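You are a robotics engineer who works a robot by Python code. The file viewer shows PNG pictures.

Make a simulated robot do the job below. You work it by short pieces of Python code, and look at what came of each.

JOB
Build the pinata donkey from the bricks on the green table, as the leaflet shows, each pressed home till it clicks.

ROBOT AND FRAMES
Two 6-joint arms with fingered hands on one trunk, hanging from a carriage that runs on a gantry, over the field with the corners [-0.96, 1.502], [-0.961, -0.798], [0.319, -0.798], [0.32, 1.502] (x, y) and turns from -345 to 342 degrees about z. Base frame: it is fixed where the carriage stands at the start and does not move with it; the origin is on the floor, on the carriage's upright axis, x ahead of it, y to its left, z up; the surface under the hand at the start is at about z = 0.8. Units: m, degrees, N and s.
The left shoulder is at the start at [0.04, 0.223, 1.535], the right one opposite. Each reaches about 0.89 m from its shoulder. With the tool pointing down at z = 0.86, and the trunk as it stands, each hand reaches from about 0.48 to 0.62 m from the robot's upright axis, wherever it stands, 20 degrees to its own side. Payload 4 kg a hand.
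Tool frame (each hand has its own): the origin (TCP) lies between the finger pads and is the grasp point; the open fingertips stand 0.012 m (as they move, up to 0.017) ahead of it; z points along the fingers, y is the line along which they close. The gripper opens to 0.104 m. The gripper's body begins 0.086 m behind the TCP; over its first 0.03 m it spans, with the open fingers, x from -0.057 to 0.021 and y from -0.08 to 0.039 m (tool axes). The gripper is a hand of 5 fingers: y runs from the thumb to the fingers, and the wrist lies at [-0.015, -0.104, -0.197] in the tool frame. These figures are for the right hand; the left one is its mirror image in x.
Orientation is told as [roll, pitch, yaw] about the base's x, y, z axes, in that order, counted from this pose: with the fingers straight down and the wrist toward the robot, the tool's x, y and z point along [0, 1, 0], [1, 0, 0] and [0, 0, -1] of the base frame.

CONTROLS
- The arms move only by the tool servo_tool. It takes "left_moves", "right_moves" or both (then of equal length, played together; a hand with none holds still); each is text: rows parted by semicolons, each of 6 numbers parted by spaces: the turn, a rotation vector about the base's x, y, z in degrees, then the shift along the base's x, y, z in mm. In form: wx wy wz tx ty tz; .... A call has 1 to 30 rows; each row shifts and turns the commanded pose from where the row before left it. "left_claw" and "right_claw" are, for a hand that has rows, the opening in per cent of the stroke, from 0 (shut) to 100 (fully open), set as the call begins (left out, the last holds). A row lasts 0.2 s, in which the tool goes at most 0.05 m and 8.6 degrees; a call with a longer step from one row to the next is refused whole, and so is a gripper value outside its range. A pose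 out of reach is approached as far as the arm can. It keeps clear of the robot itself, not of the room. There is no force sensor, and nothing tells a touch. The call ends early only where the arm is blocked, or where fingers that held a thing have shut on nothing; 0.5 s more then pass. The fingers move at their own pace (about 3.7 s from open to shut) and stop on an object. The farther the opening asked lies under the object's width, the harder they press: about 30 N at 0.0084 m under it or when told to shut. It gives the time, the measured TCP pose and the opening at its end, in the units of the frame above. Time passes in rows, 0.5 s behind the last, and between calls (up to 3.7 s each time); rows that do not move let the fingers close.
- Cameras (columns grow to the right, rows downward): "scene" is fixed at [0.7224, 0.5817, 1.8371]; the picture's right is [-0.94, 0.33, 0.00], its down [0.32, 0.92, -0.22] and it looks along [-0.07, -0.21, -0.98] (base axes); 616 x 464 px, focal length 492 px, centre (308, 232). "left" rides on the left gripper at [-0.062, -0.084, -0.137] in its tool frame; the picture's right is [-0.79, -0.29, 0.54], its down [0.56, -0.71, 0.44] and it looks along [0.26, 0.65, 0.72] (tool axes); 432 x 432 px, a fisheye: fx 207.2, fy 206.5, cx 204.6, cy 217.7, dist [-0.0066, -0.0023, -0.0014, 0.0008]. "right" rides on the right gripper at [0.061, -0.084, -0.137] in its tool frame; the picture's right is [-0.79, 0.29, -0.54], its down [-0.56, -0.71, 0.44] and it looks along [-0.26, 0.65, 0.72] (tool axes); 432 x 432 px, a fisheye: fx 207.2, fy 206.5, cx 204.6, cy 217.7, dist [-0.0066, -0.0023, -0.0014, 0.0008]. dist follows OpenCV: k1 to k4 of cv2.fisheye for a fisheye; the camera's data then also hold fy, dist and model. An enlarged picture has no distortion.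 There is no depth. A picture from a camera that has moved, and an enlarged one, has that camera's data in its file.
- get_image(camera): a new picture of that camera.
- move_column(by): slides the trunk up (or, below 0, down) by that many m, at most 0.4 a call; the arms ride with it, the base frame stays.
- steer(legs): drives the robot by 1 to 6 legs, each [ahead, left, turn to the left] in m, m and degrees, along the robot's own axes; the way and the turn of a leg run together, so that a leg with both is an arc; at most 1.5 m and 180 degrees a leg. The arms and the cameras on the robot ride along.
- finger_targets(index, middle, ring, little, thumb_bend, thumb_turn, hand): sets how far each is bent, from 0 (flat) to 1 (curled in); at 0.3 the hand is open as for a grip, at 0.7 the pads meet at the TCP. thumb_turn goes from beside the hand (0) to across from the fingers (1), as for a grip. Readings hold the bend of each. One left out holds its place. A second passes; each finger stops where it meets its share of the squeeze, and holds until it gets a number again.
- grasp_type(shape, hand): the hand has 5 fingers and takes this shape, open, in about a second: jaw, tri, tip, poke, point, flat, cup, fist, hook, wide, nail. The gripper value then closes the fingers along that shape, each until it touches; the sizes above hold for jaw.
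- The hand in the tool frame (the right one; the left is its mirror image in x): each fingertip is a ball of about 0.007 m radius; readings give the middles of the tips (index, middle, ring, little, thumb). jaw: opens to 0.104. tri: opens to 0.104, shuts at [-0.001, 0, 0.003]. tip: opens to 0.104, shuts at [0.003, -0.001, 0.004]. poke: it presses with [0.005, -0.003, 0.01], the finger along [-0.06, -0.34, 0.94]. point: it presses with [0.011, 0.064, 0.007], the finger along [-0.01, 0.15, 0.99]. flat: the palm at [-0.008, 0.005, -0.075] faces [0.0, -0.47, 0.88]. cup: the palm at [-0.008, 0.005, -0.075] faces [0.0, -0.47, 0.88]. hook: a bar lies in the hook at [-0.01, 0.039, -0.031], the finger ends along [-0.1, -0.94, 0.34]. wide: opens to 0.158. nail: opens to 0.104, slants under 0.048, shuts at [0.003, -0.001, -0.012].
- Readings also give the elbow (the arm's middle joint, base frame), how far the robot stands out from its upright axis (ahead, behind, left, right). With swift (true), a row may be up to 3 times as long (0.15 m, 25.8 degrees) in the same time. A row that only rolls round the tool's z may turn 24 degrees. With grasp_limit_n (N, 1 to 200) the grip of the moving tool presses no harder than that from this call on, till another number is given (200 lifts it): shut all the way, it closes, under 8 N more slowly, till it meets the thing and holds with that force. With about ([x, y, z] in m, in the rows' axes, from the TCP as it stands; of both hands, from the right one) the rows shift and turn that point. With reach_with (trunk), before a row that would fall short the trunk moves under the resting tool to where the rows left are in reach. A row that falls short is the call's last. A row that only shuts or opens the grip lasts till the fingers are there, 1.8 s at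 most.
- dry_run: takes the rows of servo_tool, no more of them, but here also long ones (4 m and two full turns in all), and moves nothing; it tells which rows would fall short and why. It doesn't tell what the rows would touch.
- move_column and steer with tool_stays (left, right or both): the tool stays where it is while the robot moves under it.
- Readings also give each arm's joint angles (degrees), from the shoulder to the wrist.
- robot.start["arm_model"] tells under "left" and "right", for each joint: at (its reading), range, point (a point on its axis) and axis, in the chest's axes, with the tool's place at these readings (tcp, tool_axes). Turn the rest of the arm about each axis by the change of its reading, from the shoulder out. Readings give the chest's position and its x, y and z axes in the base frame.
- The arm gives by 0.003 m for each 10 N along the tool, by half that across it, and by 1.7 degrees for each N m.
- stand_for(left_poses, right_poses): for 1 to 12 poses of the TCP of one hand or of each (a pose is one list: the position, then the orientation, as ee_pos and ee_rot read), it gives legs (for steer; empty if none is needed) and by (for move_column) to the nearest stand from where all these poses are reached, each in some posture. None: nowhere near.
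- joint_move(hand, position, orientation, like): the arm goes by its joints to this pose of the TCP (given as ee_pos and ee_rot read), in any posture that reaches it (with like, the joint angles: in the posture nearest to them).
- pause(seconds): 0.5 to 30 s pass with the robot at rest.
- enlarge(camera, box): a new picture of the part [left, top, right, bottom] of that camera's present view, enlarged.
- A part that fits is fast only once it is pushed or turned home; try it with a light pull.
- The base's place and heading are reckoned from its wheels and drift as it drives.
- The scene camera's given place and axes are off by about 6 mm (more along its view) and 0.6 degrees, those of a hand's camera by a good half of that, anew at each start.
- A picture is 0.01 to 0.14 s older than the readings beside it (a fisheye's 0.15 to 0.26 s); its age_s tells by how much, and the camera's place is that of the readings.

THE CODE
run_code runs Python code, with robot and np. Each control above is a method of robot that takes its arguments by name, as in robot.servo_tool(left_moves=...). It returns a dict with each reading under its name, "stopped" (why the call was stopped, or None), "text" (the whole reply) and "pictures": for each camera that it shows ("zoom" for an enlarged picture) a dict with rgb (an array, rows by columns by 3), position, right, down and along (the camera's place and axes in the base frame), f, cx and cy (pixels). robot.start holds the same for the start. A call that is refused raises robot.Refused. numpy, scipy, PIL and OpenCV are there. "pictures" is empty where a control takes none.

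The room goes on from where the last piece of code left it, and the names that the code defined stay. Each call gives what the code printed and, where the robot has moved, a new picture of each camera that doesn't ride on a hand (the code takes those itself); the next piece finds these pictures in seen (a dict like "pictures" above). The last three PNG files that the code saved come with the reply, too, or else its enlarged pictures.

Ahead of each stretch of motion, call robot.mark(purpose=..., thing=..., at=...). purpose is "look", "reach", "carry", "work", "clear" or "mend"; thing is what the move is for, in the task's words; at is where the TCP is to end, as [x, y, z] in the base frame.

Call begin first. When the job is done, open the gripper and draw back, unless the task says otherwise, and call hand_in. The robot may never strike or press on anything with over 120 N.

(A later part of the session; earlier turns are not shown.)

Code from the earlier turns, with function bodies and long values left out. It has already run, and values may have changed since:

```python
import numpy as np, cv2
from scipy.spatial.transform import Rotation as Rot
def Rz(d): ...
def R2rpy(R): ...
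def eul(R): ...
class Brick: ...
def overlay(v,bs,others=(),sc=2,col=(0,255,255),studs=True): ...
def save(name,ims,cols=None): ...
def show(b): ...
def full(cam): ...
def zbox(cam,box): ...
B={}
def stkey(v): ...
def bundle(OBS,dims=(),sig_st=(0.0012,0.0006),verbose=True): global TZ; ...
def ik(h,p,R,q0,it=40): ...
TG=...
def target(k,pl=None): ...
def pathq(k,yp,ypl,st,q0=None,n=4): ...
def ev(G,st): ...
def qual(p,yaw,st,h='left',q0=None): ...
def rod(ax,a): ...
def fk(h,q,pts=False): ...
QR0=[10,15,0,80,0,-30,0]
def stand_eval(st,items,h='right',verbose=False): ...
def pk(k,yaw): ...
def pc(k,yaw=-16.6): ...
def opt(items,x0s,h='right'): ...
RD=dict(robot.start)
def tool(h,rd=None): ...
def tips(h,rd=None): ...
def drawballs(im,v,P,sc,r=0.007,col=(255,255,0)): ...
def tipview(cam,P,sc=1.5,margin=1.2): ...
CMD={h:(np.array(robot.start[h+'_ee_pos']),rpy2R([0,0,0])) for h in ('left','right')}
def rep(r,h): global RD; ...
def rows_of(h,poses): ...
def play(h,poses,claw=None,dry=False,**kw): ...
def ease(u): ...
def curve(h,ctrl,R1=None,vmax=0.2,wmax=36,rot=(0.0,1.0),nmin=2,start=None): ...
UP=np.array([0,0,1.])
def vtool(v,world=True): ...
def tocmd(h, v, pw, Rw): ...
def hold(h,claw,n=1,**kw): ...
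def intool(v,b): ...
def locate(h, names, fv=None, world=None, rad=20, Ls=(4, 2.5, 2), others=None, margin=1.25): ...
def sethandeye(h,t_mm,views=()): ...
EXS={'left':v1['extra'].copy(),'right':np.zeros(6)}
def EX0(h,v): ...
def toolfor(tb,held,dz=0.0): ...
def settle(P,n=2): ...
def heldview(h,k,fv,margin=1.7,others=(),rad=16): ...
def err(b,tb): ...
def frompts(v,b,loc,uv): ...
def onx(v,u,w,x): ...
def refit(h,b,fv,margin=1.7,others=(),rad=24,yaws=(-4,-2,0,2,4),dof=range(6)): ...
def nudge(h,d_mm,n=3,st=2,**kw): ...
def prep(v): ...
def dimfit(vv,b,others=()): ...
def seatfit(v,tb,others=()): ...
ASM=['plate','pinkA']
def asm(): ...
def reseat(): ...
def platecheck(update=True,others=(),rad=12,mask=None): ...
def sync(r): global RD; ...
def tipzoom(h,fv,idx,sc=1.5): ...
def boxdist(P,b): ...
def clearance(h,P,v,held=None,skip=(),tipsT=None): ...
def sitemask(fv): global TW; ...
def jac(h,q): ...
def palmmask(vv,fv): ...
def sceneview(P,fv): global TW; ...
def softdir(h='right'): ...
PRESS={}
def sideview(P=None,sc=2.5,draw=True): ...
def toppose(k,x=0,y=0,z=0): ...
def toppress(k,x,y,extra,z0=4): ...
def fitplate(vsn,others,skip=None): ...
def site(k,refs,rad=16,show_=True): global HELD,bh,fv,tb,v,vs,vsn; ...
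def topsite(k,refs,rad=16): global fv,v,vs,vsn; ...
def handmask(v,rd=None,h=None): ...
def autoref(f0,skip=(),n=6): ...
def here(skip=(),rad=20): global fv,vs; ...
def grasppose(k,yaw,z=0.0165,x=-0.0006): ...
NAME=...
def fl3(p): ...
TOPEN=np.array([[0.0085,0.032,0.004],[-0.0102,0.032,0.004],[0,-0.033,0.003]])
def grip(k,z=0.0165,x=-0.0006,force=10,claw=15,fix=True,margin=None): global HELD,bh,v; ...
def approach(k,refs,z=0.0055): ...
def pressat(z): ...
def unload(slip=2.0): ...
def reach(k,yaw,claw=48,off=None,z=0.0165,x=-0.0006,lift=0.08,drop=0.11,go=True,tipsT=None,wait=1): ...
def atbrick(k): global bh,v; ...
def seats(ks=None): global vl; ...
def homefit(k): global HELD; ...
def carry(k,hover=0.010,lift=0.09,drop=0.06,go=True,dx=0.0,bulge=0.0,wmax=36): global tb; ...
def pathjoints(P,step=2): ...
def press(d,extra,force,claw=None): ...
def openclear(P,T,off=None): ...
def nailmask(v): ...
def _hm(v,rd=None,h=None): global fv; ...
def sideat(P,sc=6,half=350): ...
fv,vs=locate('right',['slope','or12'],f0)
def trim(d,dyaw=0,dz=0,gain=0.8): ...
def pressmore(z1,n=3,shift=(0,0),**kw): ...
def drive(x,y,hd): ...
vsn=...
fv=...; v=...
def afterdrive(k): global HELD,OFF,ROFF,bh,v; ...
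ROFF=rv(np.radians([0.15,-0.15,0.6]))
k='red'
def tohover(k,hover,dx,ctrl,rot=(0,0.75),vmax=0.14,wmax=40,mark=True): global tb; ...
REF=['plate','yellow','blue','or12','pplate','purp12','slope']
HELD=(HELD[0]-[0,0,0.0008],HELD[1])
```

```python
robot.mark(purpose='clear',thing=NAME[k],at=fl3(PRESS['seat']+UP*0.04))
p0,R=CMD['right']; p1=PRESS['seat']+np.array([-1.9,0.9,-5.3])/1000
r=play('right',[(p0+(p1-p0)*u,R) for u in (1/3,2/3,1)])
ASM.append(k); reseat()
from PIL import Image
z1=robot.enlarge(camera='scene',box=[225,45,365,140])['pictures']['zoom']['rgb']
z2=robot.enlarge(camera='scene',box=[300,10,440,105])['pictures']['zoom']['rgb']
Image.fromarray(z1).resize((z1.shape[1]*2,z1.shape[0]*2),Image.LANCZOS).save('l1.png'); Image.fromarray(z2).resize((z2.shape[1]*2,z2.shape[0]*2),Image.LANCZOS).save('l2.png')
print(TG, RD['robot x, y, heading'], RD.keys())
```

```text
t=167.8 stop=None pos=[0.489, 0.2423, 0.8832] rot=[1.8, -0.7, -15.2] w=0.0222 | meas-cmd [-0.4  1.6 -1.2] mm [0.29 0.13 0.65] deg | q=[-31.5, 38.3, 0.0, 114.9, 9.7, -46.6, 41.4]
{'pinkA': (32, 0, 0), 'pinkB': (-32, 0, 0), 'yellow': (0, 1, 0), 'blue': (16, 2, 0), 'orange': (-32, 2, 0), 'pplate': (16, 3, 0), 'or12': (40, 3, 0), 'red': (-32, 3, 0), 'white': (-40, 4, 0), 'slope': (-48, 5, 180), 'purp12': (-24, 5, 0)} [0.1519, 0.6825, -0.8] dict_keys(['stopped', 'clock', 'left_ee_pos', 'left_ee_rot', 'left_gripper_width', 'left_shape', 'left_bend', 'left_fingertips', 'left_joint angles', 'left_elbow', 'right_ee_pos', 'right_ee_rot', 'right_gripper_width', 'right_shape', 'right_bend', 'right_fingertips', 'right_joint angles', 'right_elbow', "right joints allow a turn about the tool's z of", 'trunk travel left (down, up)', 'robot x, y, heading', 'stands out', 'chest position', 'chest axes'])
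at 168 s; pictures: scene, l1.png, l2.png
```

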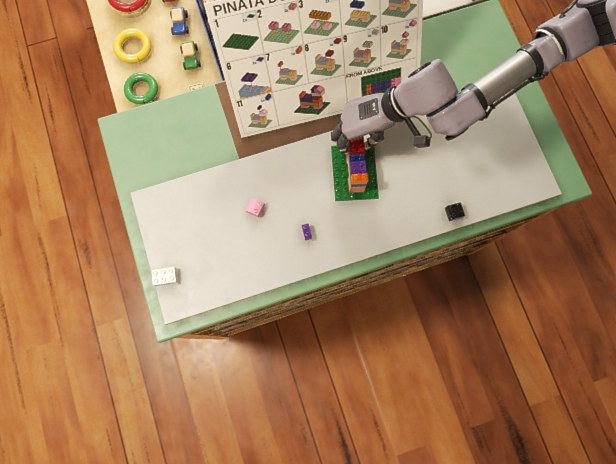

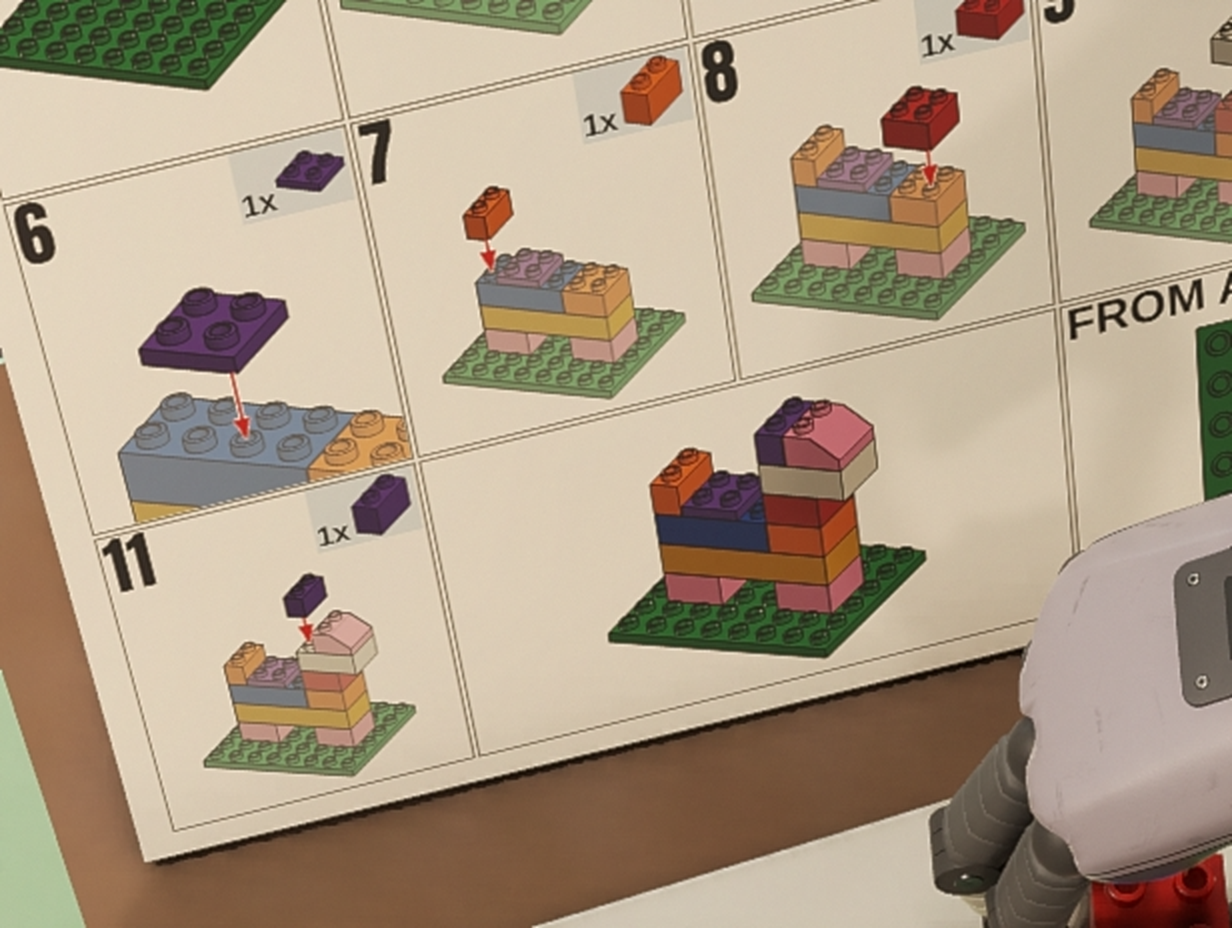

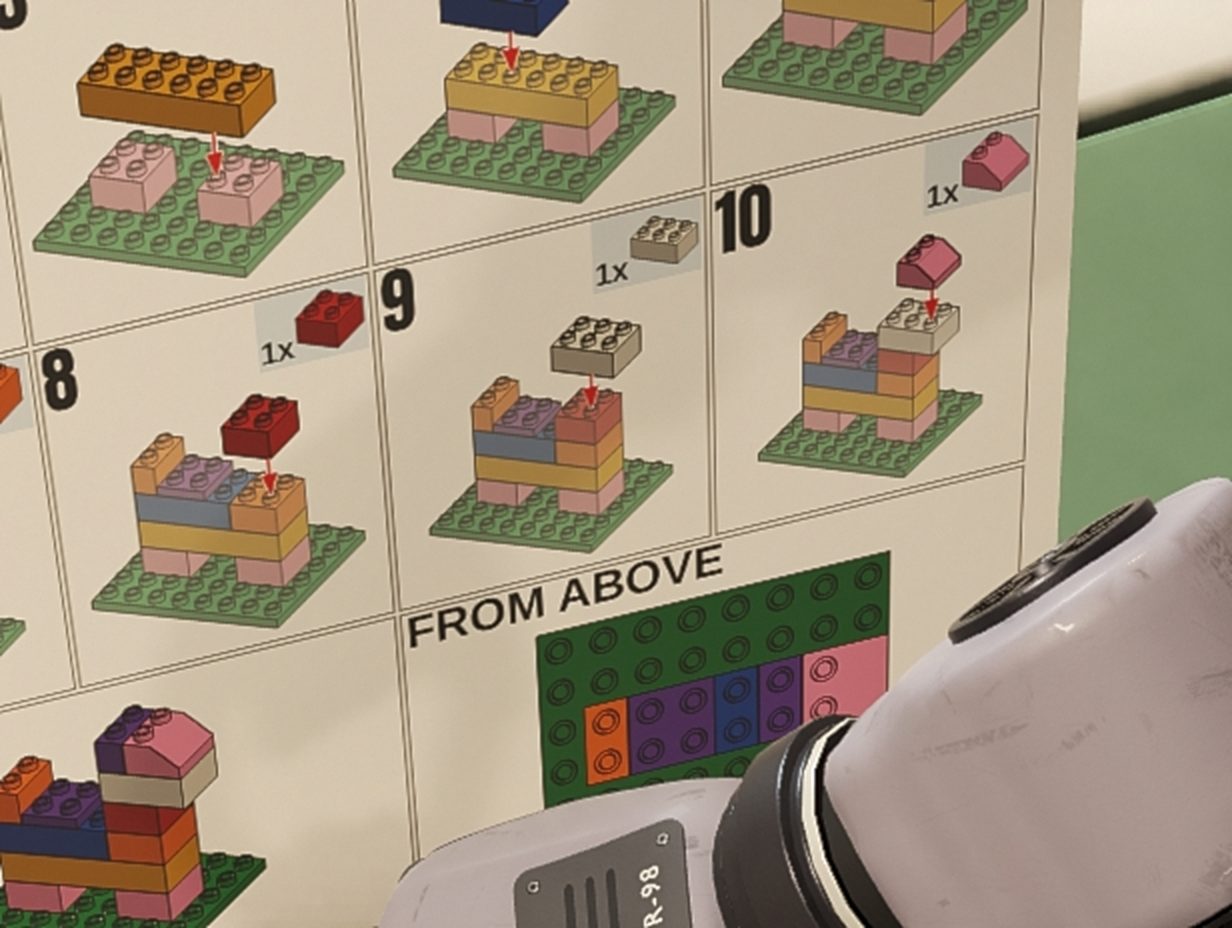

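```python
print(RD['stands out'],RD['trunk travel left (down, up)'],RD['chest position'],QR0)
for n in ('white','slope','purp12'): print(show(B[n]))
tw=target('white'); print(show(tw), show(target('slope')), show(target('purp12')))
ex=B['plate'].R[:,0]
jobs={'wpick':([0.943,0.366,0.826],80.7),'wpickH':([0.93,0.36,0.94],70),
'wplace':(tw.t+ex*0.0086+UP*0.016,-15),'wplaceH':(tw.t+ex*0.0086+UP*0.06,-15),
'spick':([0.729,0.28,0.825],46),'splace':(target('slope').t+ex*0.004+UP*0.014,-15),'splaceH':(target('slope').t+UP*0.055,-15),
'ppick':([0.64,0.367,0.825],76),'pplace':(target('purp12').t+UP*0.016,-25),'pplaceH':(target('purp12').t+UP*0.06,-25)}
for st in [(0.305,0.54,25,1.386),(0.305,0.54,25,1.42),(0.305,0.50,25,1.42),(0.305,0.56,35,1.42),(0.15,0.59,3,1.42),(0.15,0.59,3,1.386),(0.15,0.55,3,1.42),(0.12,0.55,8,1.42),(0.12,0.55,3,1.42),(0.12,0.58,12,1.42)]:
    print(st,{n:qual(p,y,st,'right',QR0)[0] for n,(p,y) in jobs.items()})
```

```text
[0.466, 0.144, 0.444, 0.512] [-0.639, 0.161] [0.1495, 0.6789, 1.385] [10, 15, 0, 80, 0, -30, 0]
white t=[950.97 364.02 808.71] rpy=[ 0.    0.   -9.77]
slope t=[728.84 280.03 808.71] rpy=[  0.     0.   -44.27]
purp12 t=[640.22 367.35 808.71] rpy=[ 0.    0.   -4.26]
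white t=[485.96 232.32 891.51] rpy=[ 0.    0.   74.83] slope t=[483.87 224.6  910.61] rpy=[   0.      0.   -105.17] purp12 t=[490.15 247.76 910.61] rpy=[ 0.    0.   74.83]
(0.305, 0.54, 25, 1.386) {'wpick': 1.19, 'wpickH': 1.71, 'wplace': -0.212, 'wplaceH': -0.683, 'spick': 1.26, 'splace': -0.664, 'splaceH': -0.683, 'ppick': 1.51, 'pplace': -0.161, 'pplaceH': -0.196}
(0.305, 0.54, 25, 1.42) {'wpick': 0.83, 'wpickH': 1.74, 'wplace': -0.132, 'wplaceH': -0.264, 'spick': 1.24, 'splace': -0.207, 'splaceH': -0.709, 'ppick': 1.6, 'pplace': -0.111, 'pplaceH': -0.178}
(0.305, 0.5, 25, 1.42) {'wpick': 0.94, 'wpickH': 1.9, 'wplace': -0.077, 'wplaceH': -0.129, 'spick': 1.53, 'splace': -0.121, 'splaceH': -0.2, 'ppick': 1.74, 'pplace': -0.063, 'pplaceH': -0.1}
(0.305, 0.56, 35, 1.42) {'wpick': 1.03, 'wpickH': 1.18, 'wplace': -0.323, 'wplaceH': -0.826, 'spick': 0.58, 'splace': -0.785, 'splaceH': -0.824, 'ppick': 0.97, 'pplace': -0.283, 'pplaceH': -0.699}
(0.15, 0.59, 3, 1.42) {'wpick': -0.17, 'wpickH': -0.106, 'wplace': 1.6, 'wplaceH': 1.07, 'spick': 1.13, 'splace': 1.41, 'splaceH': 0.94, 'ppick': 1.77, 'pplace': 1.43, 'pplaceH': 0.91}
(0.15, 0.59, 3, 1.386) {'wpick': -0.157, 'wpickH': -0.096, 'wplace': 1.19, 'wplaceH': 0.69, 'spick': 1.46, 'splace': 1.01, 'splaceH': 0.57, 'ppick': 2.0, 'pplace': 1.03, 'pplaceH': 0.54}
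(0.15, 0.55, 3, 1.42) {'wpick': -0.17, 'wpickH': -0.102, 'wplace': 1.53, 'wplaceH': 1.0, 'spick': 1.32, 'splace': 1.31, 'splaceH': 0.83, 'ppick': 1.86, 'pplace': 1.41, 'pplaceH': 0.9}
(0.12, 0.55, 8, 1.42) {'wpick': -0.177, 'wpickH': -0.103, 'wplace': 1.62, 'wplaceH': 1.09, 'spick': 1.14, 'splace': 1.41, 'splaceH': 0.92, 'ppick': 1.74, 'pplace': 1.48, 'pplaceH': 0.97}
(0.12, 0.55, 3, 1.42) {'wpick': -0.192, 'wpickH': -0.114, 'wplace': 1.75, 'wplaceH': 1.23, 'spick': 0.85, 'splace': 1.52, 'splaceH': 1.05, 'ppick': 1.59, 'pplace': 1.59, 'pplaceH': 1.15}
(0.12, 0.58, 12, 1.42) {'wpick': -0.173, 'wpickH': -0.1, 'wplace': 1.55, 'wplaceH': 1.04, 'spick': 1.14, 'splace': 1.25, 'splaceH': 0.64, 'ppick': 1.74, 'pplace': 1.42, 'pplaceH': 0.88}
at 168 s; pictures: none, as the robot has not moved
```

```python
k='white'; B[k].R=Rz(180)@B[k].R
YW=eul(B[k].R)[2]-90+0.5; print(YW)
pw,Rw=grasppose(k,YW,0.0165,-0.0086); print(pw)
F2=(0.305,0.54,25); bx,by,h0=RD['robot x, y, heading']; Q=Rz(h0-F2[2])
ph=Q@(np.r_[pw[:2],0.93]-[F2[0],F2[1],0])+[bx,by,0]; Rh=Q@ROFF.T@Rw; print(ph,R2rpy(Rh))
p0=CMD['right'][0]
P=[CMD['right']]*3+curve('right',[p0+UP*0.07,p0+UP*0.075+(ph-p0)*[.3,.3,0],ph],Rh,vmax=0.2,rot=(0.22,1.0),wmax=40)
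t=play('right',P,dry=True); print(t.split('\n')[0],len(P)); c=openclear(P,TOPEN); pathjoints(P,3)
if t.startswith('every') and c>2:
    play('right',P,claw=48)
    robot.mark(purpose='reach',thing=NAME[k],at=fl3(pw))
    print(RD['right_elbow'],RD['stands out'])
```

```text
80.7308755709501
[0.9425 0.3654 0.8252]
[0.6498 0.2479 0.93  ] [ 0.123   0.1728 54.3311]
every row is in reach 21
clear {'yellow': 18.8, 'orange': 7.8, 'red': 6.3, 'blue': 11.9}
1 [0.489 0.241 0.884] [-32.  39.   0. 115.   9. -46.  43.] 0.0001 0.086
4 [0.489 0.241 0.886] [-32.  39.   0. 115.   9. -47.  43.] 0.0 0.085
7 [0.492 0.241 0.908] [-34.  44.   0. 119.   9. -48.  48.] 0.0 0.068
10 [0.517 0.242 0.941] [-33.  53.   0. 121.  18. -47.  44.] 0.0 0.05
13 [0.568 0.244 0.946] [-18.  51.   0. 114.  44. -51.   8.] 0.0 0.074
16 [0.615 0.246 0.938] [  1.  44.   0. 100.  63. -65. -32.] 0.0 0.099
19 [0.644 0.248 0.932] [ 14.  37.   0.  86.  67. -79. -55.] 0.0 0.1
21 [0.65  0.248 0.93 ] [ 17.  36.   0.  82.  67. -81. -59.] 0.0001 0.097
t=173.5 stop=None pos=[0.6494, 0.2483, 0.9298] rot=[0.6, 0.4, 54.9] w=0.0502 | meas-cmd [-0.4  0.4 -0.2] mm [0.09 0.52 0.57] deg | q=[17.5, 35.4, 0.0, 81.8, 66.0, -82.3, -59.4]
[0.2971, 0.2571, 1.1289] [0.57, 0.094, 0.444, 0.57]
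at 174 s; pictures: scene
```

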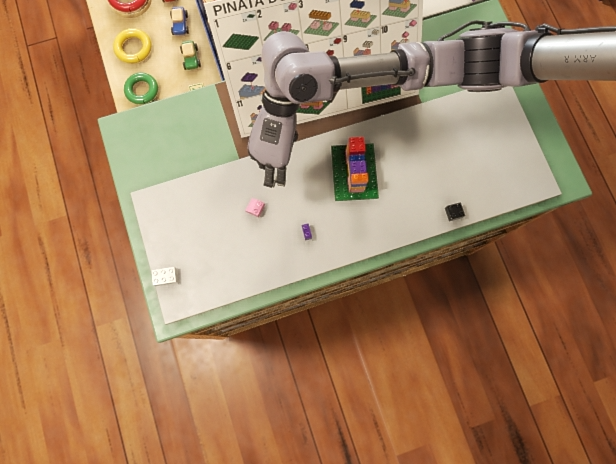

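```python
vp=platecheck(); seatfit(vp,target('red'),[g for g in asm() if g.name!='red'])
drive(*F2)
f0=full('right'); f0['extra']=EXS['right']; print(autoref(f0,()))
here(rad=36); print('tool-cmd',(vtool(fv)[0]-CMD['right'][0])*1000,R2rpy(vtool(fv)[1]),R2rpy(CMD['right'][1]))
save('o2.png',[overlay(fv,[]),overlay(vs[0],list(B.values())),overlay(vp,asm())])
```

```text
plate moved [ 0.12 -0.19] 0.04 [('scene', 1256, 0.22)]
  seat fit [('scene', 296, 0.27)]  off seat (plate axes) mm [0.   0.   0.51] deg [ 0.93  0.68 -0.  ]
t=175.5 None base [0.3032, 0.5361, 25.7] chest [0.3028, 0.5378, 1.3853] R [0.9431, 0.3726, 0.93] [0.4, 0.4, 81.2] [17.5, 35.4, 0.0, 81.9, 66.0, -82.3, -59.3] L [0.5366, 0.9723, 0.8397]
cmd carried - reading [-0.4 -3.2  0. ] [-0.277  -0.2272 -0.3689]
['white']
locate [-0.08  0.02  0.06] [-1.8   1.57 -0.79] [('white', 345, 0.13)]
tool-cmd [-2.4362  4.6148 -0.3706] [ 0.4689  0.5353 81.2327] [ 0.123   0.1728 80.8311]
at 176 s; pictures: scene
```

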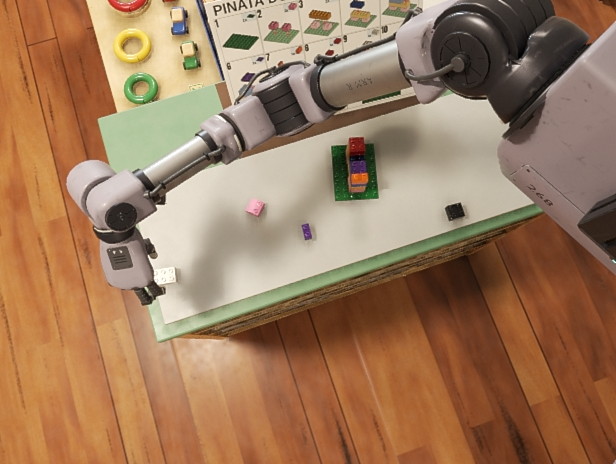

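```python
im0=overlay(vs[0],[B[k]])
pw,Rw=grasppose(k,YW,0.0165,-0.0086)
pg,Rg=tocmd('right',fv,pw,Rw); print(pg,R2rpy(Rg))
P=curve('right',[pg+UP*0.06,pg+UP*0.03,pg],Rg,vmax=0.16,rot=(0,0.7))
t=play('right',P,dry=True); print(t.split('\n')[0],len(P)); off=vtool(fv)[0]-CMD['right'][0]; c=openclear([CMD['right']]+P,TOPEN,off); pathjoints(P,2)
if t.startswith('every') and c>2:
    play('right',settle(P,2))
    fv=full('right'); fv['extra']=EXS['right']; bh=B[k].copy(); v=refit('right',bh,fv,margin=1.4,rad=24)
    save('o1.png',[im0,overlay(v,[bh])]); print(RD['chest position'])
```

```text
[0.9448 0.3608 0.8256] [-0.3459 -0.3625 80.3322]
every row is in reach 6
clear {'white': 8.1}
1 [0.943 0.369 0.923] [ 17.  36.   0.  81.  66. -81. -60.] 0.0002 0.097
3 [0.945 0.363 0.878] [ 18.  33.   0.  72.  65. -77. -67.] 0.0 0.089
5 [0.945 0.361 0.833] [ 21.  30.   0.  61.  64. -73. -76.] 0.0 0.074
6 [0.945 0.361 0.826] [ 21.  29.   0.  59.  64. -73. -77.] 0.0002 0.071
t=177.2 stop=None pos=[0.9442, 0.3632, 0.8259] rot=[-0.1, 0.0, 80.8] w=0.0502 | meas-cmd [-0.6  2.4  0.3] mm [-0.32  0.3   0.47] deg | q=[21.7, 29.1, 0.0, 59.0, 63.1, -73.2, -77.0]
[('right', 223, 0.17)] white t=[951.85 363.75 808.2 ] rpy=[ -0.19   0.43 170.17] in tool [-8.32  1.44 16.97] | tool-cmd [-1.45  2.93 -0.42]
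[0.3031, 0.5376, 1.3853]
at 177 s; pictures: scene, o1.png
```

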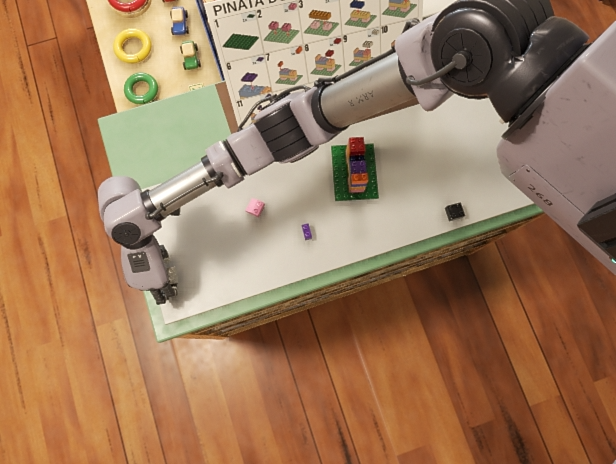

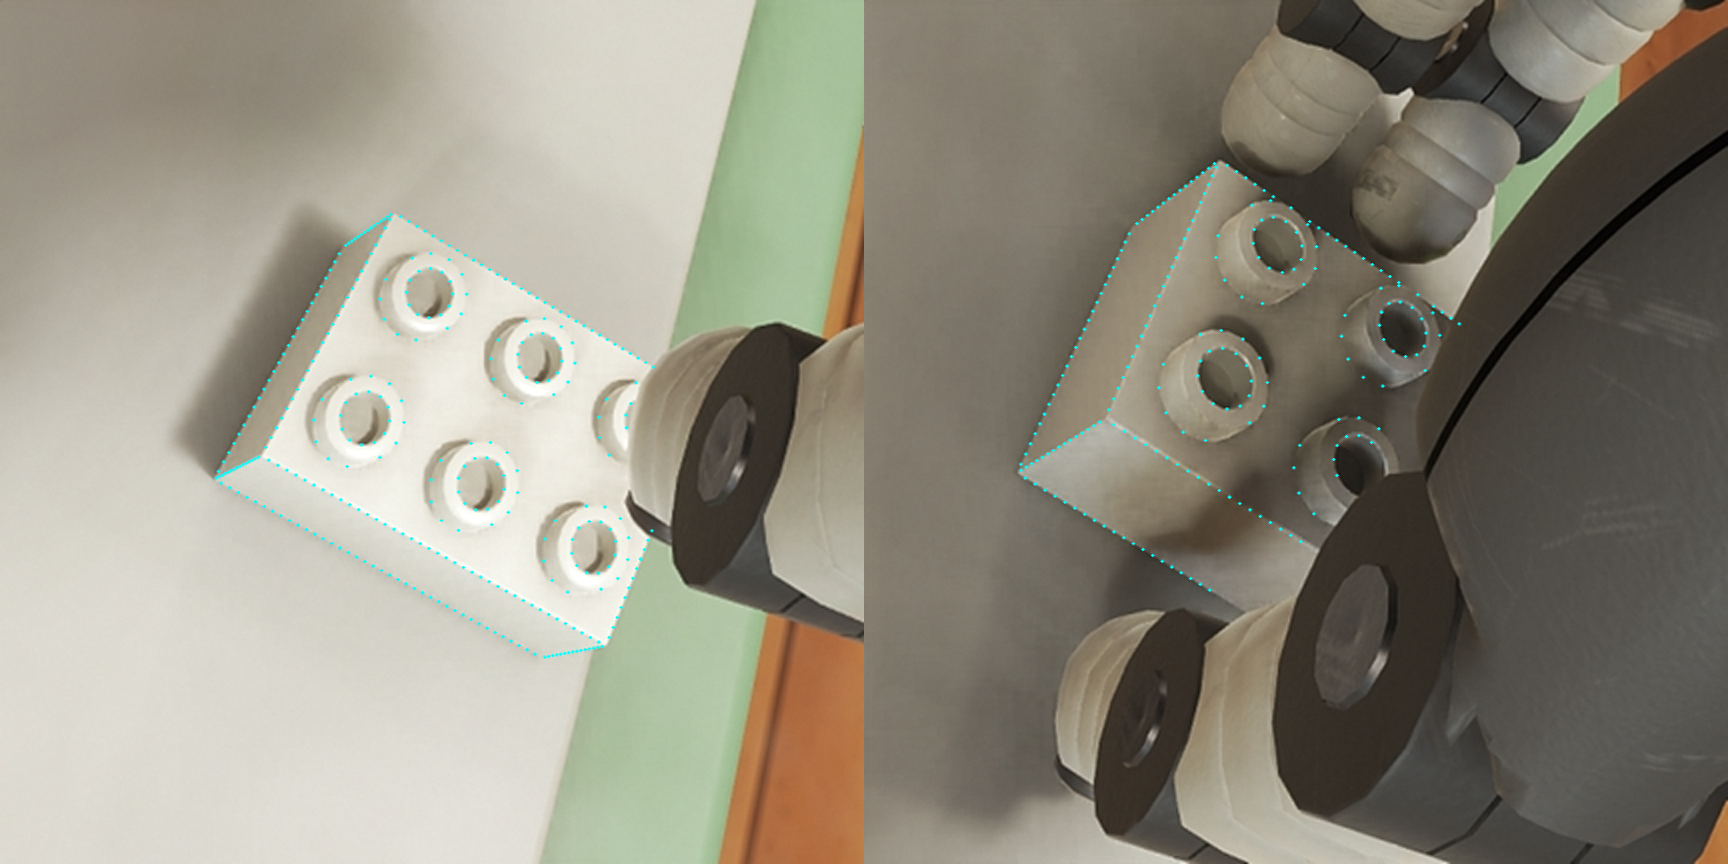

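```python
t,Rr=intool(v,bh); p,R=vtool(v); dp=R@(t-np.array([-0.0086,-0.0001,0.0165])); c=CMD['right']; q=(c[0]+dp,c[1])
r=play('right',[q]*6,claw=15,grasp_limit_n=10); print(r['right_fingertips'])
fv=full('right'); fv['extra']=EXS['right']; v=refit('right',bh,fv,margin=1.4,rad=20); HELD=intool(v,bh); B[k]=bh.copy(); print(np.degrees(Rot.from_matrix(HELD[1]).as_rotvec()))
save('o1.png',[overlay(v,[bh])])
S2=(0.135,0.57,3); tb=target(k); pw,Rw=toolfor(tb,HELD,0.035); pw=pw+[0.015,0.005,0]
bx,by,h0=RD['robot x, y, heading']; Q=Rz(h0-S2[2]); ph=Q@(pw-[S2[0],S2[1],0])+[bx,by,0]; Rh=Q@ROFF.T@Rw; print(ph,R2rpy(Rh))
print({n:qual(p,y,(*S2,1.42),'right',QR0)[0] for n,(p,y) in jobs.items()})
```

```text
t=178.9 stop=None pos=[0.9446, 0.365, 0.8242] rot=[0.0, 0.0, 80.8] w=0.0270 | meas-cmd [-0.2  2.7 -0.9] mm [-0.3   0.4   0.47] deg | q=[21.8, 28.9, 0.0, 58.8, 62.9, -73.1, -77.1]
[[0.0073, 0.0205, 0.004], [-0.0101, 0.0205, 0.003], [-0.0256, -0.0069, -0.0625], [-0.0415, -0.0095, -0.0675], [-0.0003, -0.0224, 0.0032]]
[('right', 139, 0.13)] white t=[951.8  364.48 809.31] rpy=[  0.12   0.7  171.05] in tool [-8.71 -0.47 15.51] | tool-cmd [-1.53  4.02 -0.29]
[-179.9727    0.379    -1.1681]
[0.7692 0.3785 0.9421] [0.5588 0.0824 6.7279]
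{'wpick': -0.177, 'wpickH': -0.115, 'wplace': 1.66, 'wplaceH': 1.13, 'spick': 1.01, 'splace': 1.45, 'splaceH': 0.97, 'ppick': 1.69, 'pplace': 1.52, 'pplaceH': 1.01}
at 179 s; pictures: scene, o1.png
```

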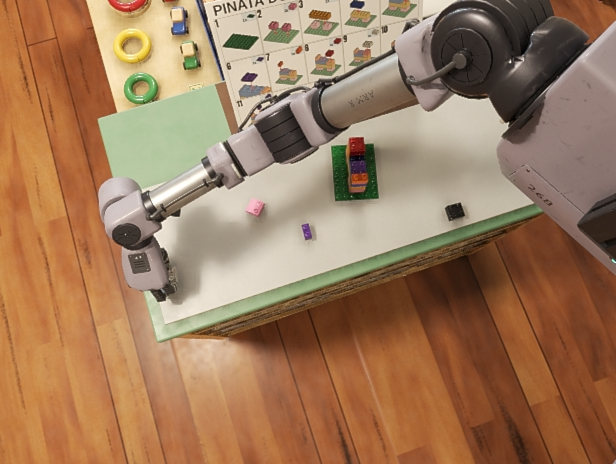

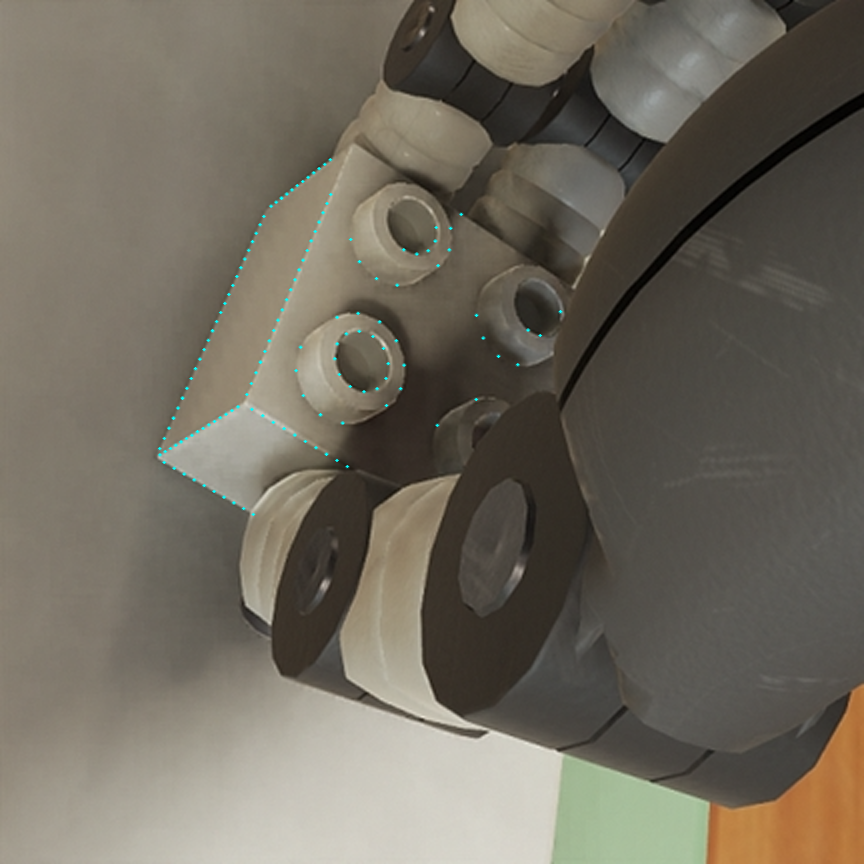

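```python
robot.mark(purpose='carry',thing=NAME[k],at=fl3(toolfor(tb,HELD)[0]))
c=CMD['right']; z0=RD['chest position'][2]
r=robot.move_column(by=0.035); sync(r); CMD['right']=(c[0]+UP*(RD['chest position'][2]-z0),c[1])
p0=CMD['right'][0]; ph2=ph-np.array([-0.001,0.002,-0.0005])
P=curve('right',[p0+UP*0.05,ph2+(p0-ph2)*[.4,.4,0],ph2],Rh,vmax=0.18,rot=(0,1),wmax=40)
t=play('right',P,dry=True); print(t.split('\n')[0],len(P)); pathjoints(P,3)
if t.startswith('every'):
    play('right',P)
    fv=full('right'); fv['extra']=EXS['right']; v,bh=heldview('right',k,fv,margin=1.4); HELD=intool(v,bh); B[k]=bh.copy()
    if bh.t[2]>0.92:
        drive(*S2); afterdrive(k); print(err(B[k],tb)); save('o1.png',[overlay(v,[bh]+asm())])
```

```text
t=179.9 None base [0.3036, 0.5358, 25.7] chest [0.3035, 0.5366, 1.4208] R [0.9429, 0.365, 0.8592] [0.0, 0.0, 80.8] [21.7, 28.9, 0.0, 59.0, 63.0, -73.1, -77.0] L [0.5378, 0.9732, 0.8753]
every row is in reach 15
1 [0.945 0.362 0.863] [ 21.  29.   0.  61.  64. -72. -75.] 0.0 0.073
4 [0.931 0.363 0.891] [ 10.  32.   0.  79.  61. -67. -54.] 0.0 0.099
7 [0.882 0.367 0.921] [ -7.  34.   0. 102.  44. -58. -17.] 0.0001 0.112
10 [0.822 0.372 0.938] [-18.  27.   0. 117.  17. -60.  14.] 0.0001 0.102
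13 [0.779 0.376 0.942] [-23.  16.   0. 123.  -1. -65.  27.] 0.0 0.099
15 [0.77  0.376 0.943] [-23.  13.   0. 124.  -4. -66.  29.] 0.0 0.099
t=183.2 stop=None pos=[0.7693, 0.3808, 0.9426] rot=[0.7, 0.3, 7.3] w=0.0270 | meas-cmd [-0.9  4.3 -0. ] mm [0.11 0.23 0.57] deg | q=[-23.3, 13.0, 0.0, 123.7, -3.8, -66.3, 27.9]
[('right', 138, 0.12)] white t=[769.15 373.36 925.44] rpy=[ 0.77 -0.12 97.67] in tool [-8.85 -0.5  15.78] moved [-0.14 -0.02  0.28] [ 0.45  0.16 -0.01]
t=185.0 None base [0.1373, 0.5699, 3.9] chest [0.1368, 0.5682, 1.4197] R [0.5106, 0.2506, 0.9415] [0.8, 0.3, -14.5] [-23.4, 12.8, 0.0, 123.7, -3.8, -66.4, 27.8] L [0.5147, 0.8855, 0.8756]
cmd carried - reading [ 0.8 -1.9  1.1] [-0.2412 -0.2176 -0.5721]
locate [-0.11 -0.08 -0.05] [-1.07 -0.75 -0.2 ] [('or12', 166, 0.63), ('pplate', 234, 0.5), ('red', 238, 0.33), ('blue', 218, 0.2), ('orange', 108, 0.36), ('yellow', 188, 0.1)]
tool-cmd [-0.776   0.2549 -0.6964] [  0.6492   0.1963 -14.486 ] [  0.5588   0.0824 -15.0721]
[('right', 136, 0.07)] white t=[507.55 241.58 926.04] rpy=[ 0.53 -0.01 75.84] in tool [-8.91 -0.44 15.79] moved [-0.05  0.06  0.01] [-0.13 -0.05 -0.07]
  off seat (plate axes) mm [ 14.73 -18.22  34.53] deg [ 0.53 -0.01  0.97]
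(array([ 14.73  , -18.2197,  34.5314]), array([ 0.5347, -0.0053,  0.971 ]))
at 185 s; pictures: scene, o2.png, o1.png
```

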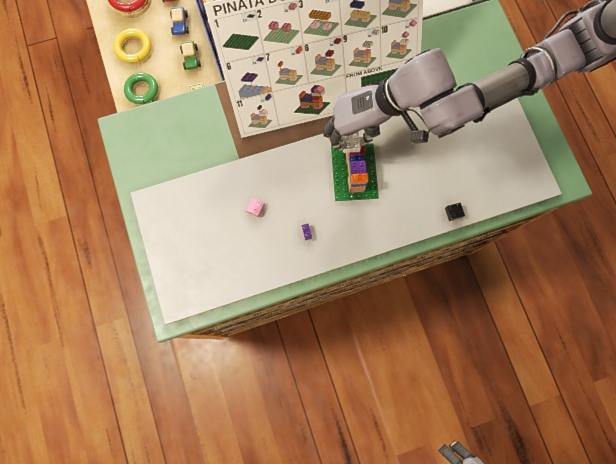

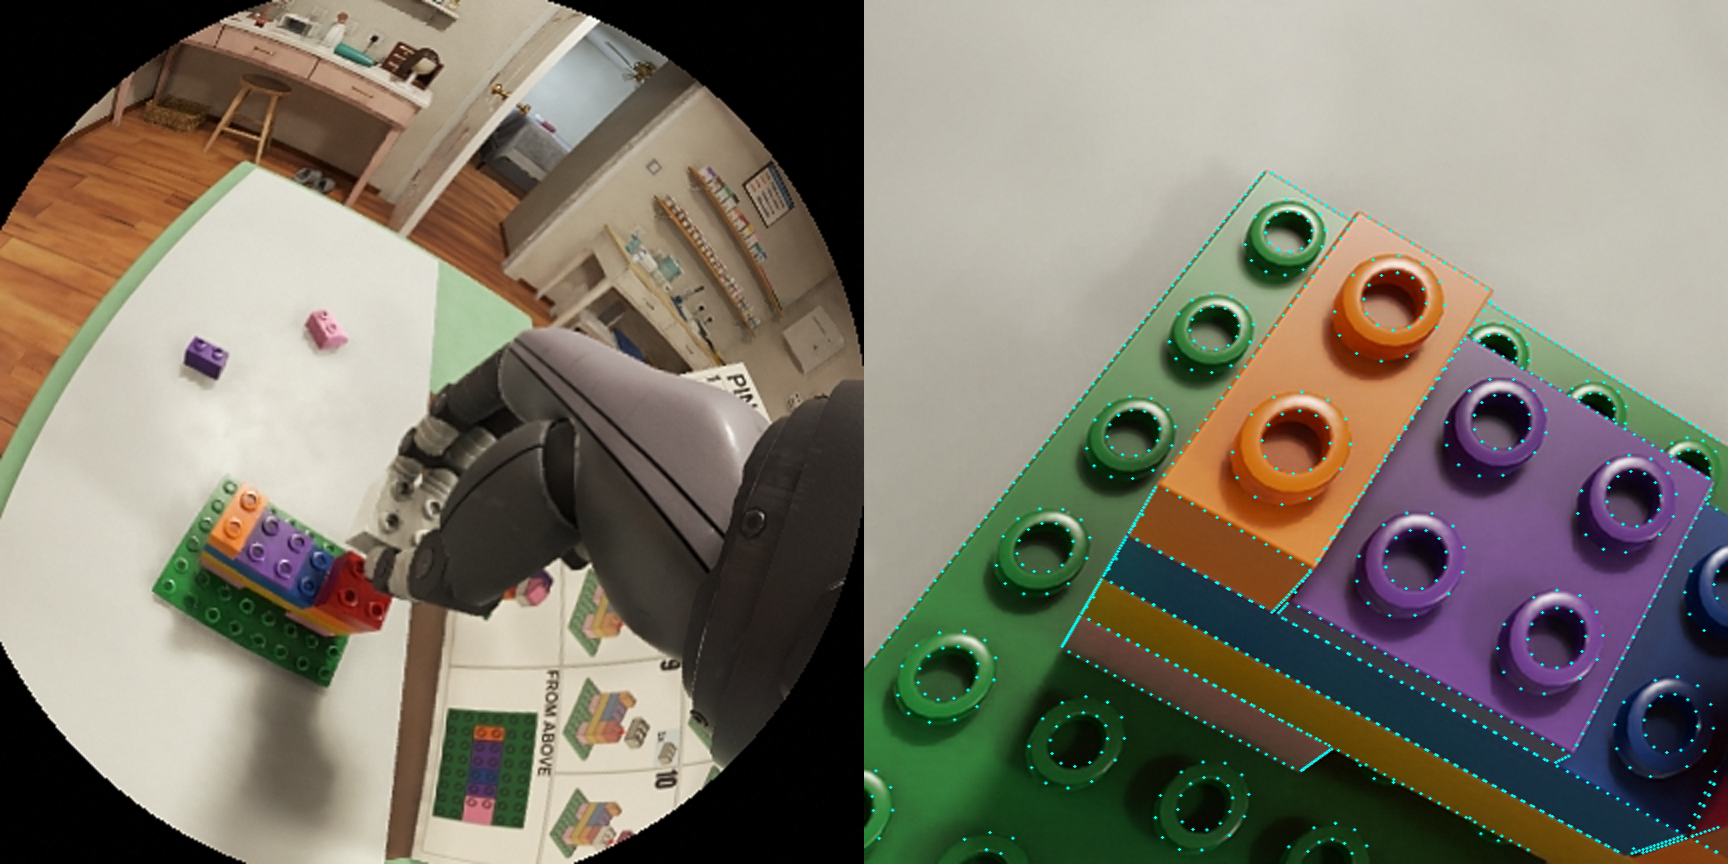

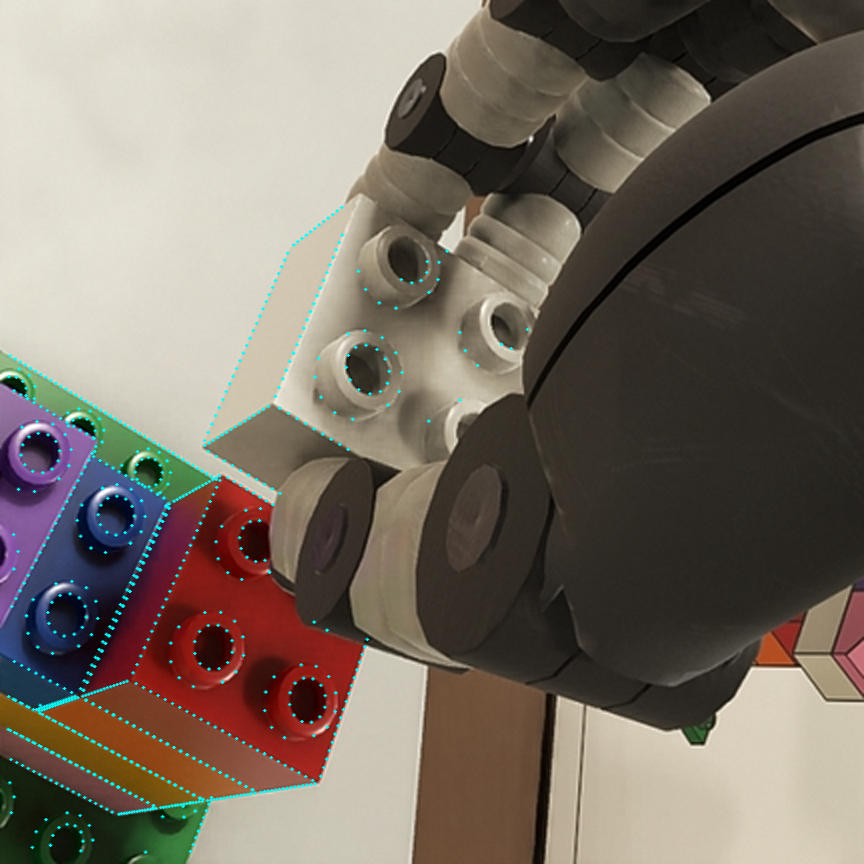

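```python
SD=np.array([0.46,-0.11,0]); REF=['plate','yellow','blue','or12','pplate','red','purp12','slope']
ph,Rh=tocmd('right',v,*toolfor(tb,HELD,0.0075))
P=curve('right',[ph+UP*0.024,ph+UP*0.012,ph],Rh,vmax=0.06,rot=(0,0.6)); clearance('right',P,v,k); print(play('right',P,dry=True).split('\n')[0],len(P))
play('right',settle(P,3)); d,a=site(k,REF)
```

```text
clearance mm {'red': 3.2}
every row is in reach 6
t=186.9 stop=None pos=[0.4867, 0.2406, 0.9154] rot=[0.7, 0.0, -15.4] w=0.0270 | meas-cmd [-2.8  0.2 -0.2] mm [0.26 0.4  0.64] deg | q=[-28.2, 13.7, 0.0, 121.1, -5.5, -59.1, 31.2]
locate [ 0.03 -0.15  0.06] [-0.93 -1.9  -1.69] [('plate', 811, 0.42), ('yellow', 189, 0.22), ('blue', 222, 0.29), ('or12', 163, 0.67), ('pplate', 235, 0.58), ('red', 116, 0.33), ('purp12', 192, 0.11), ('slope', 238, 0.19)]
plate moved [ 0.04 -0.07] 0.02 [('scene', 2575, 0.27)]
[('right', 141, 0.07)] white t=[484.39 232.49 898.6 ] rpy=[ 0.28 -0.12 74.94] in tool [-8.82 -0.49 15.83] moved [ 0.08 -0.05  0.04] [0.12 0.05 0.05]
  off seat (plate axes) mm [-0.04  1.83  7.09] deg [ 0.28 -0.12  0.05]
  both [('right', 140, 0.11), ('scene', 147, 0.28)]  off seat (plate axes) mm [0.07 2.08 7.55] deg [ 0.27 -0.02 -0.02]
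  tool-cmd [-2.36  0.29 -1.06] in tool [-8.71 -0.73 15.37] chest tilt [0.0, 0.0] tips [[0.0073, 0.0205, 0.004], [-0.0101, 0.0205, 0.003], [-0.0003, -0.0224, 0.0032]]
at 187 s; pictures: scene, o1.png
```

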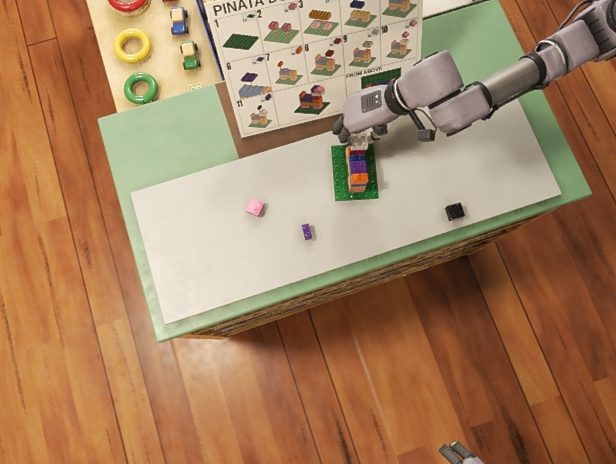

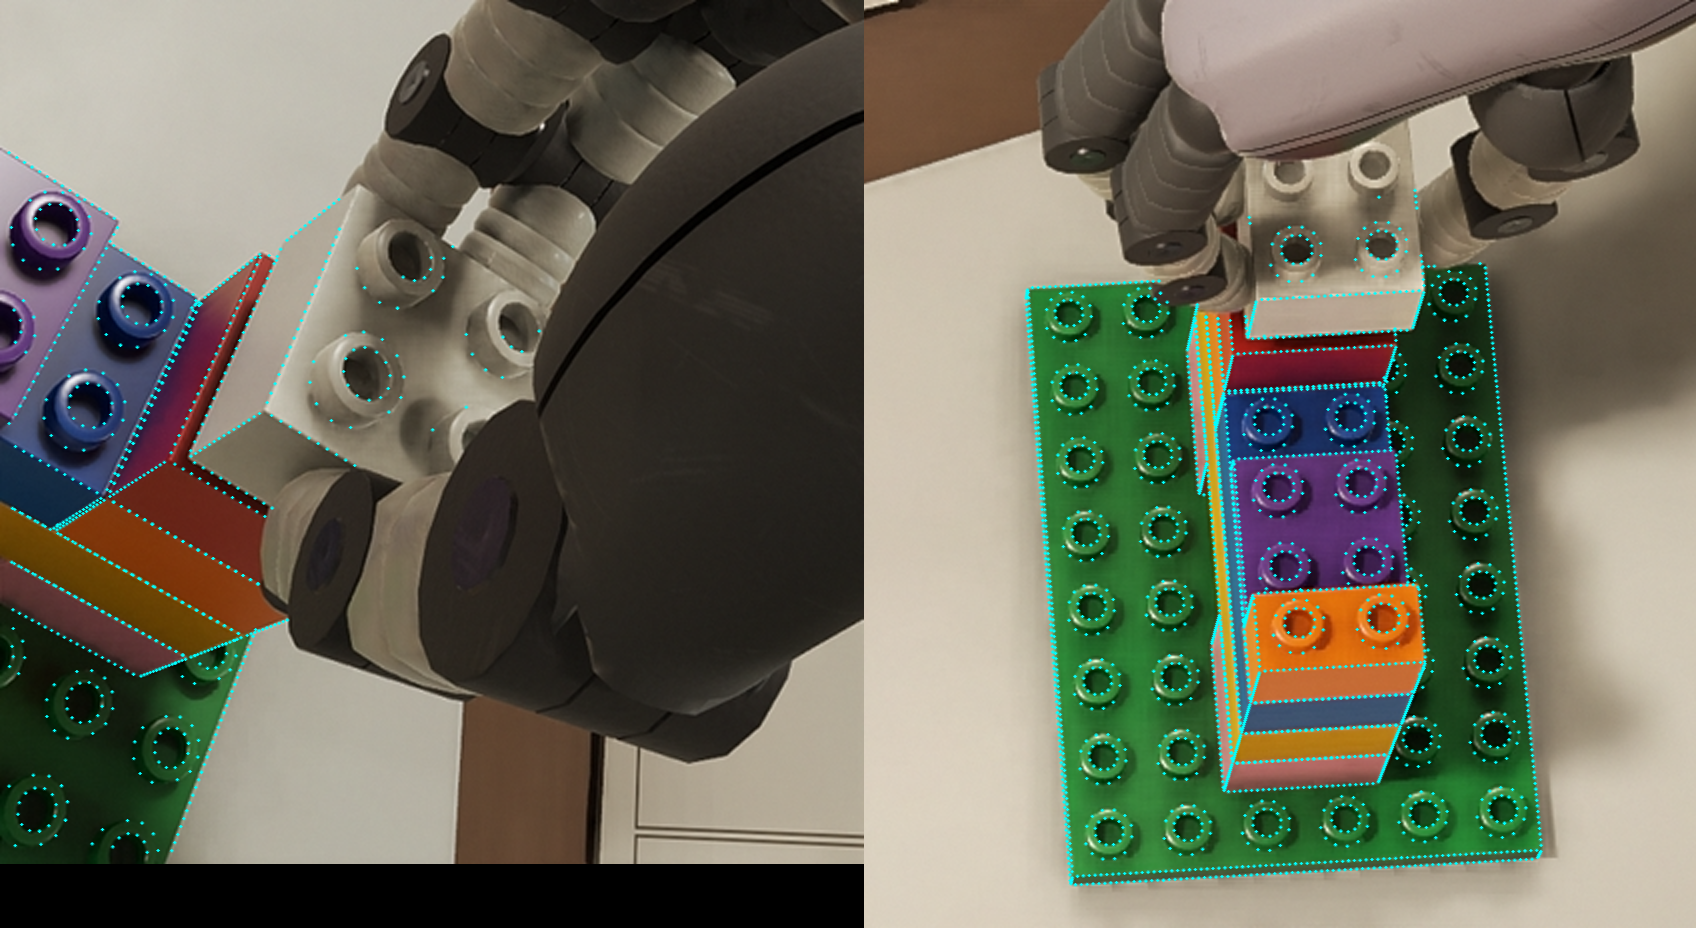

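```python
d,a=trim(d,0,-2.0,0.85)
```

```text
t=187.6 stop=None pos=[0.49, 0.2397, 0.9136] rot=[0.7, 0.0, -15.4] w=0.0270 | meas-cmd [-1.1 -0.2  0. ] mm [0.26 0.4  0.64] deg | q=[-27.8, 14.0, 0.0, 120.5, -5.3, -58.9, 31.3]
locate [-0.03 -0.16  0.14] [-1.91 -1.43 -0.7 ] [('plate', 826, 0.47), ('yellow', 189, 0.18), ('blue', 222, 0.36), ('or12', 161, 0.65), ('pplate', 235, 0.64), ('red', 119, 0.32), ('purp12', 192, 0.14), ('slope', 240, 0.2)]
plate moved [-0.    0.01] -0.0 [('scene', 2568, 0.27)]
[('right', 141, 0.07)] white t=[486.   230.65 896.67] rpy=[ 0.28 -0.16 74.94] in tool [-8.81 -0.5  15.81] moved [-0.1   0.23  0.44] [ 0.    0.11 -0.06]
  off seat (plate axes) mm [-1.39 -0.21  5.16] deg [ 0.28 -0.16  0.05]
  both [('right', 142, 0.15), ('scene', 150, 0.52)]  off seat (plate axes) mm [-1.42 -0.26  4.98] deg [ 0.42 -0.13  0.1 ]
  tool-cmd [-2.43 -1.05 -1.01] in tool [-8.84 -0.45 15.99] chest tilt [0.0, 0.0] tips [[0.0073, 0.0205, 0.004], [-0.0101, 0.0205, 0.003], [-0.0003, -0.0224, 0.0032]]
at 188 s; pictures: scene, o1.png
```

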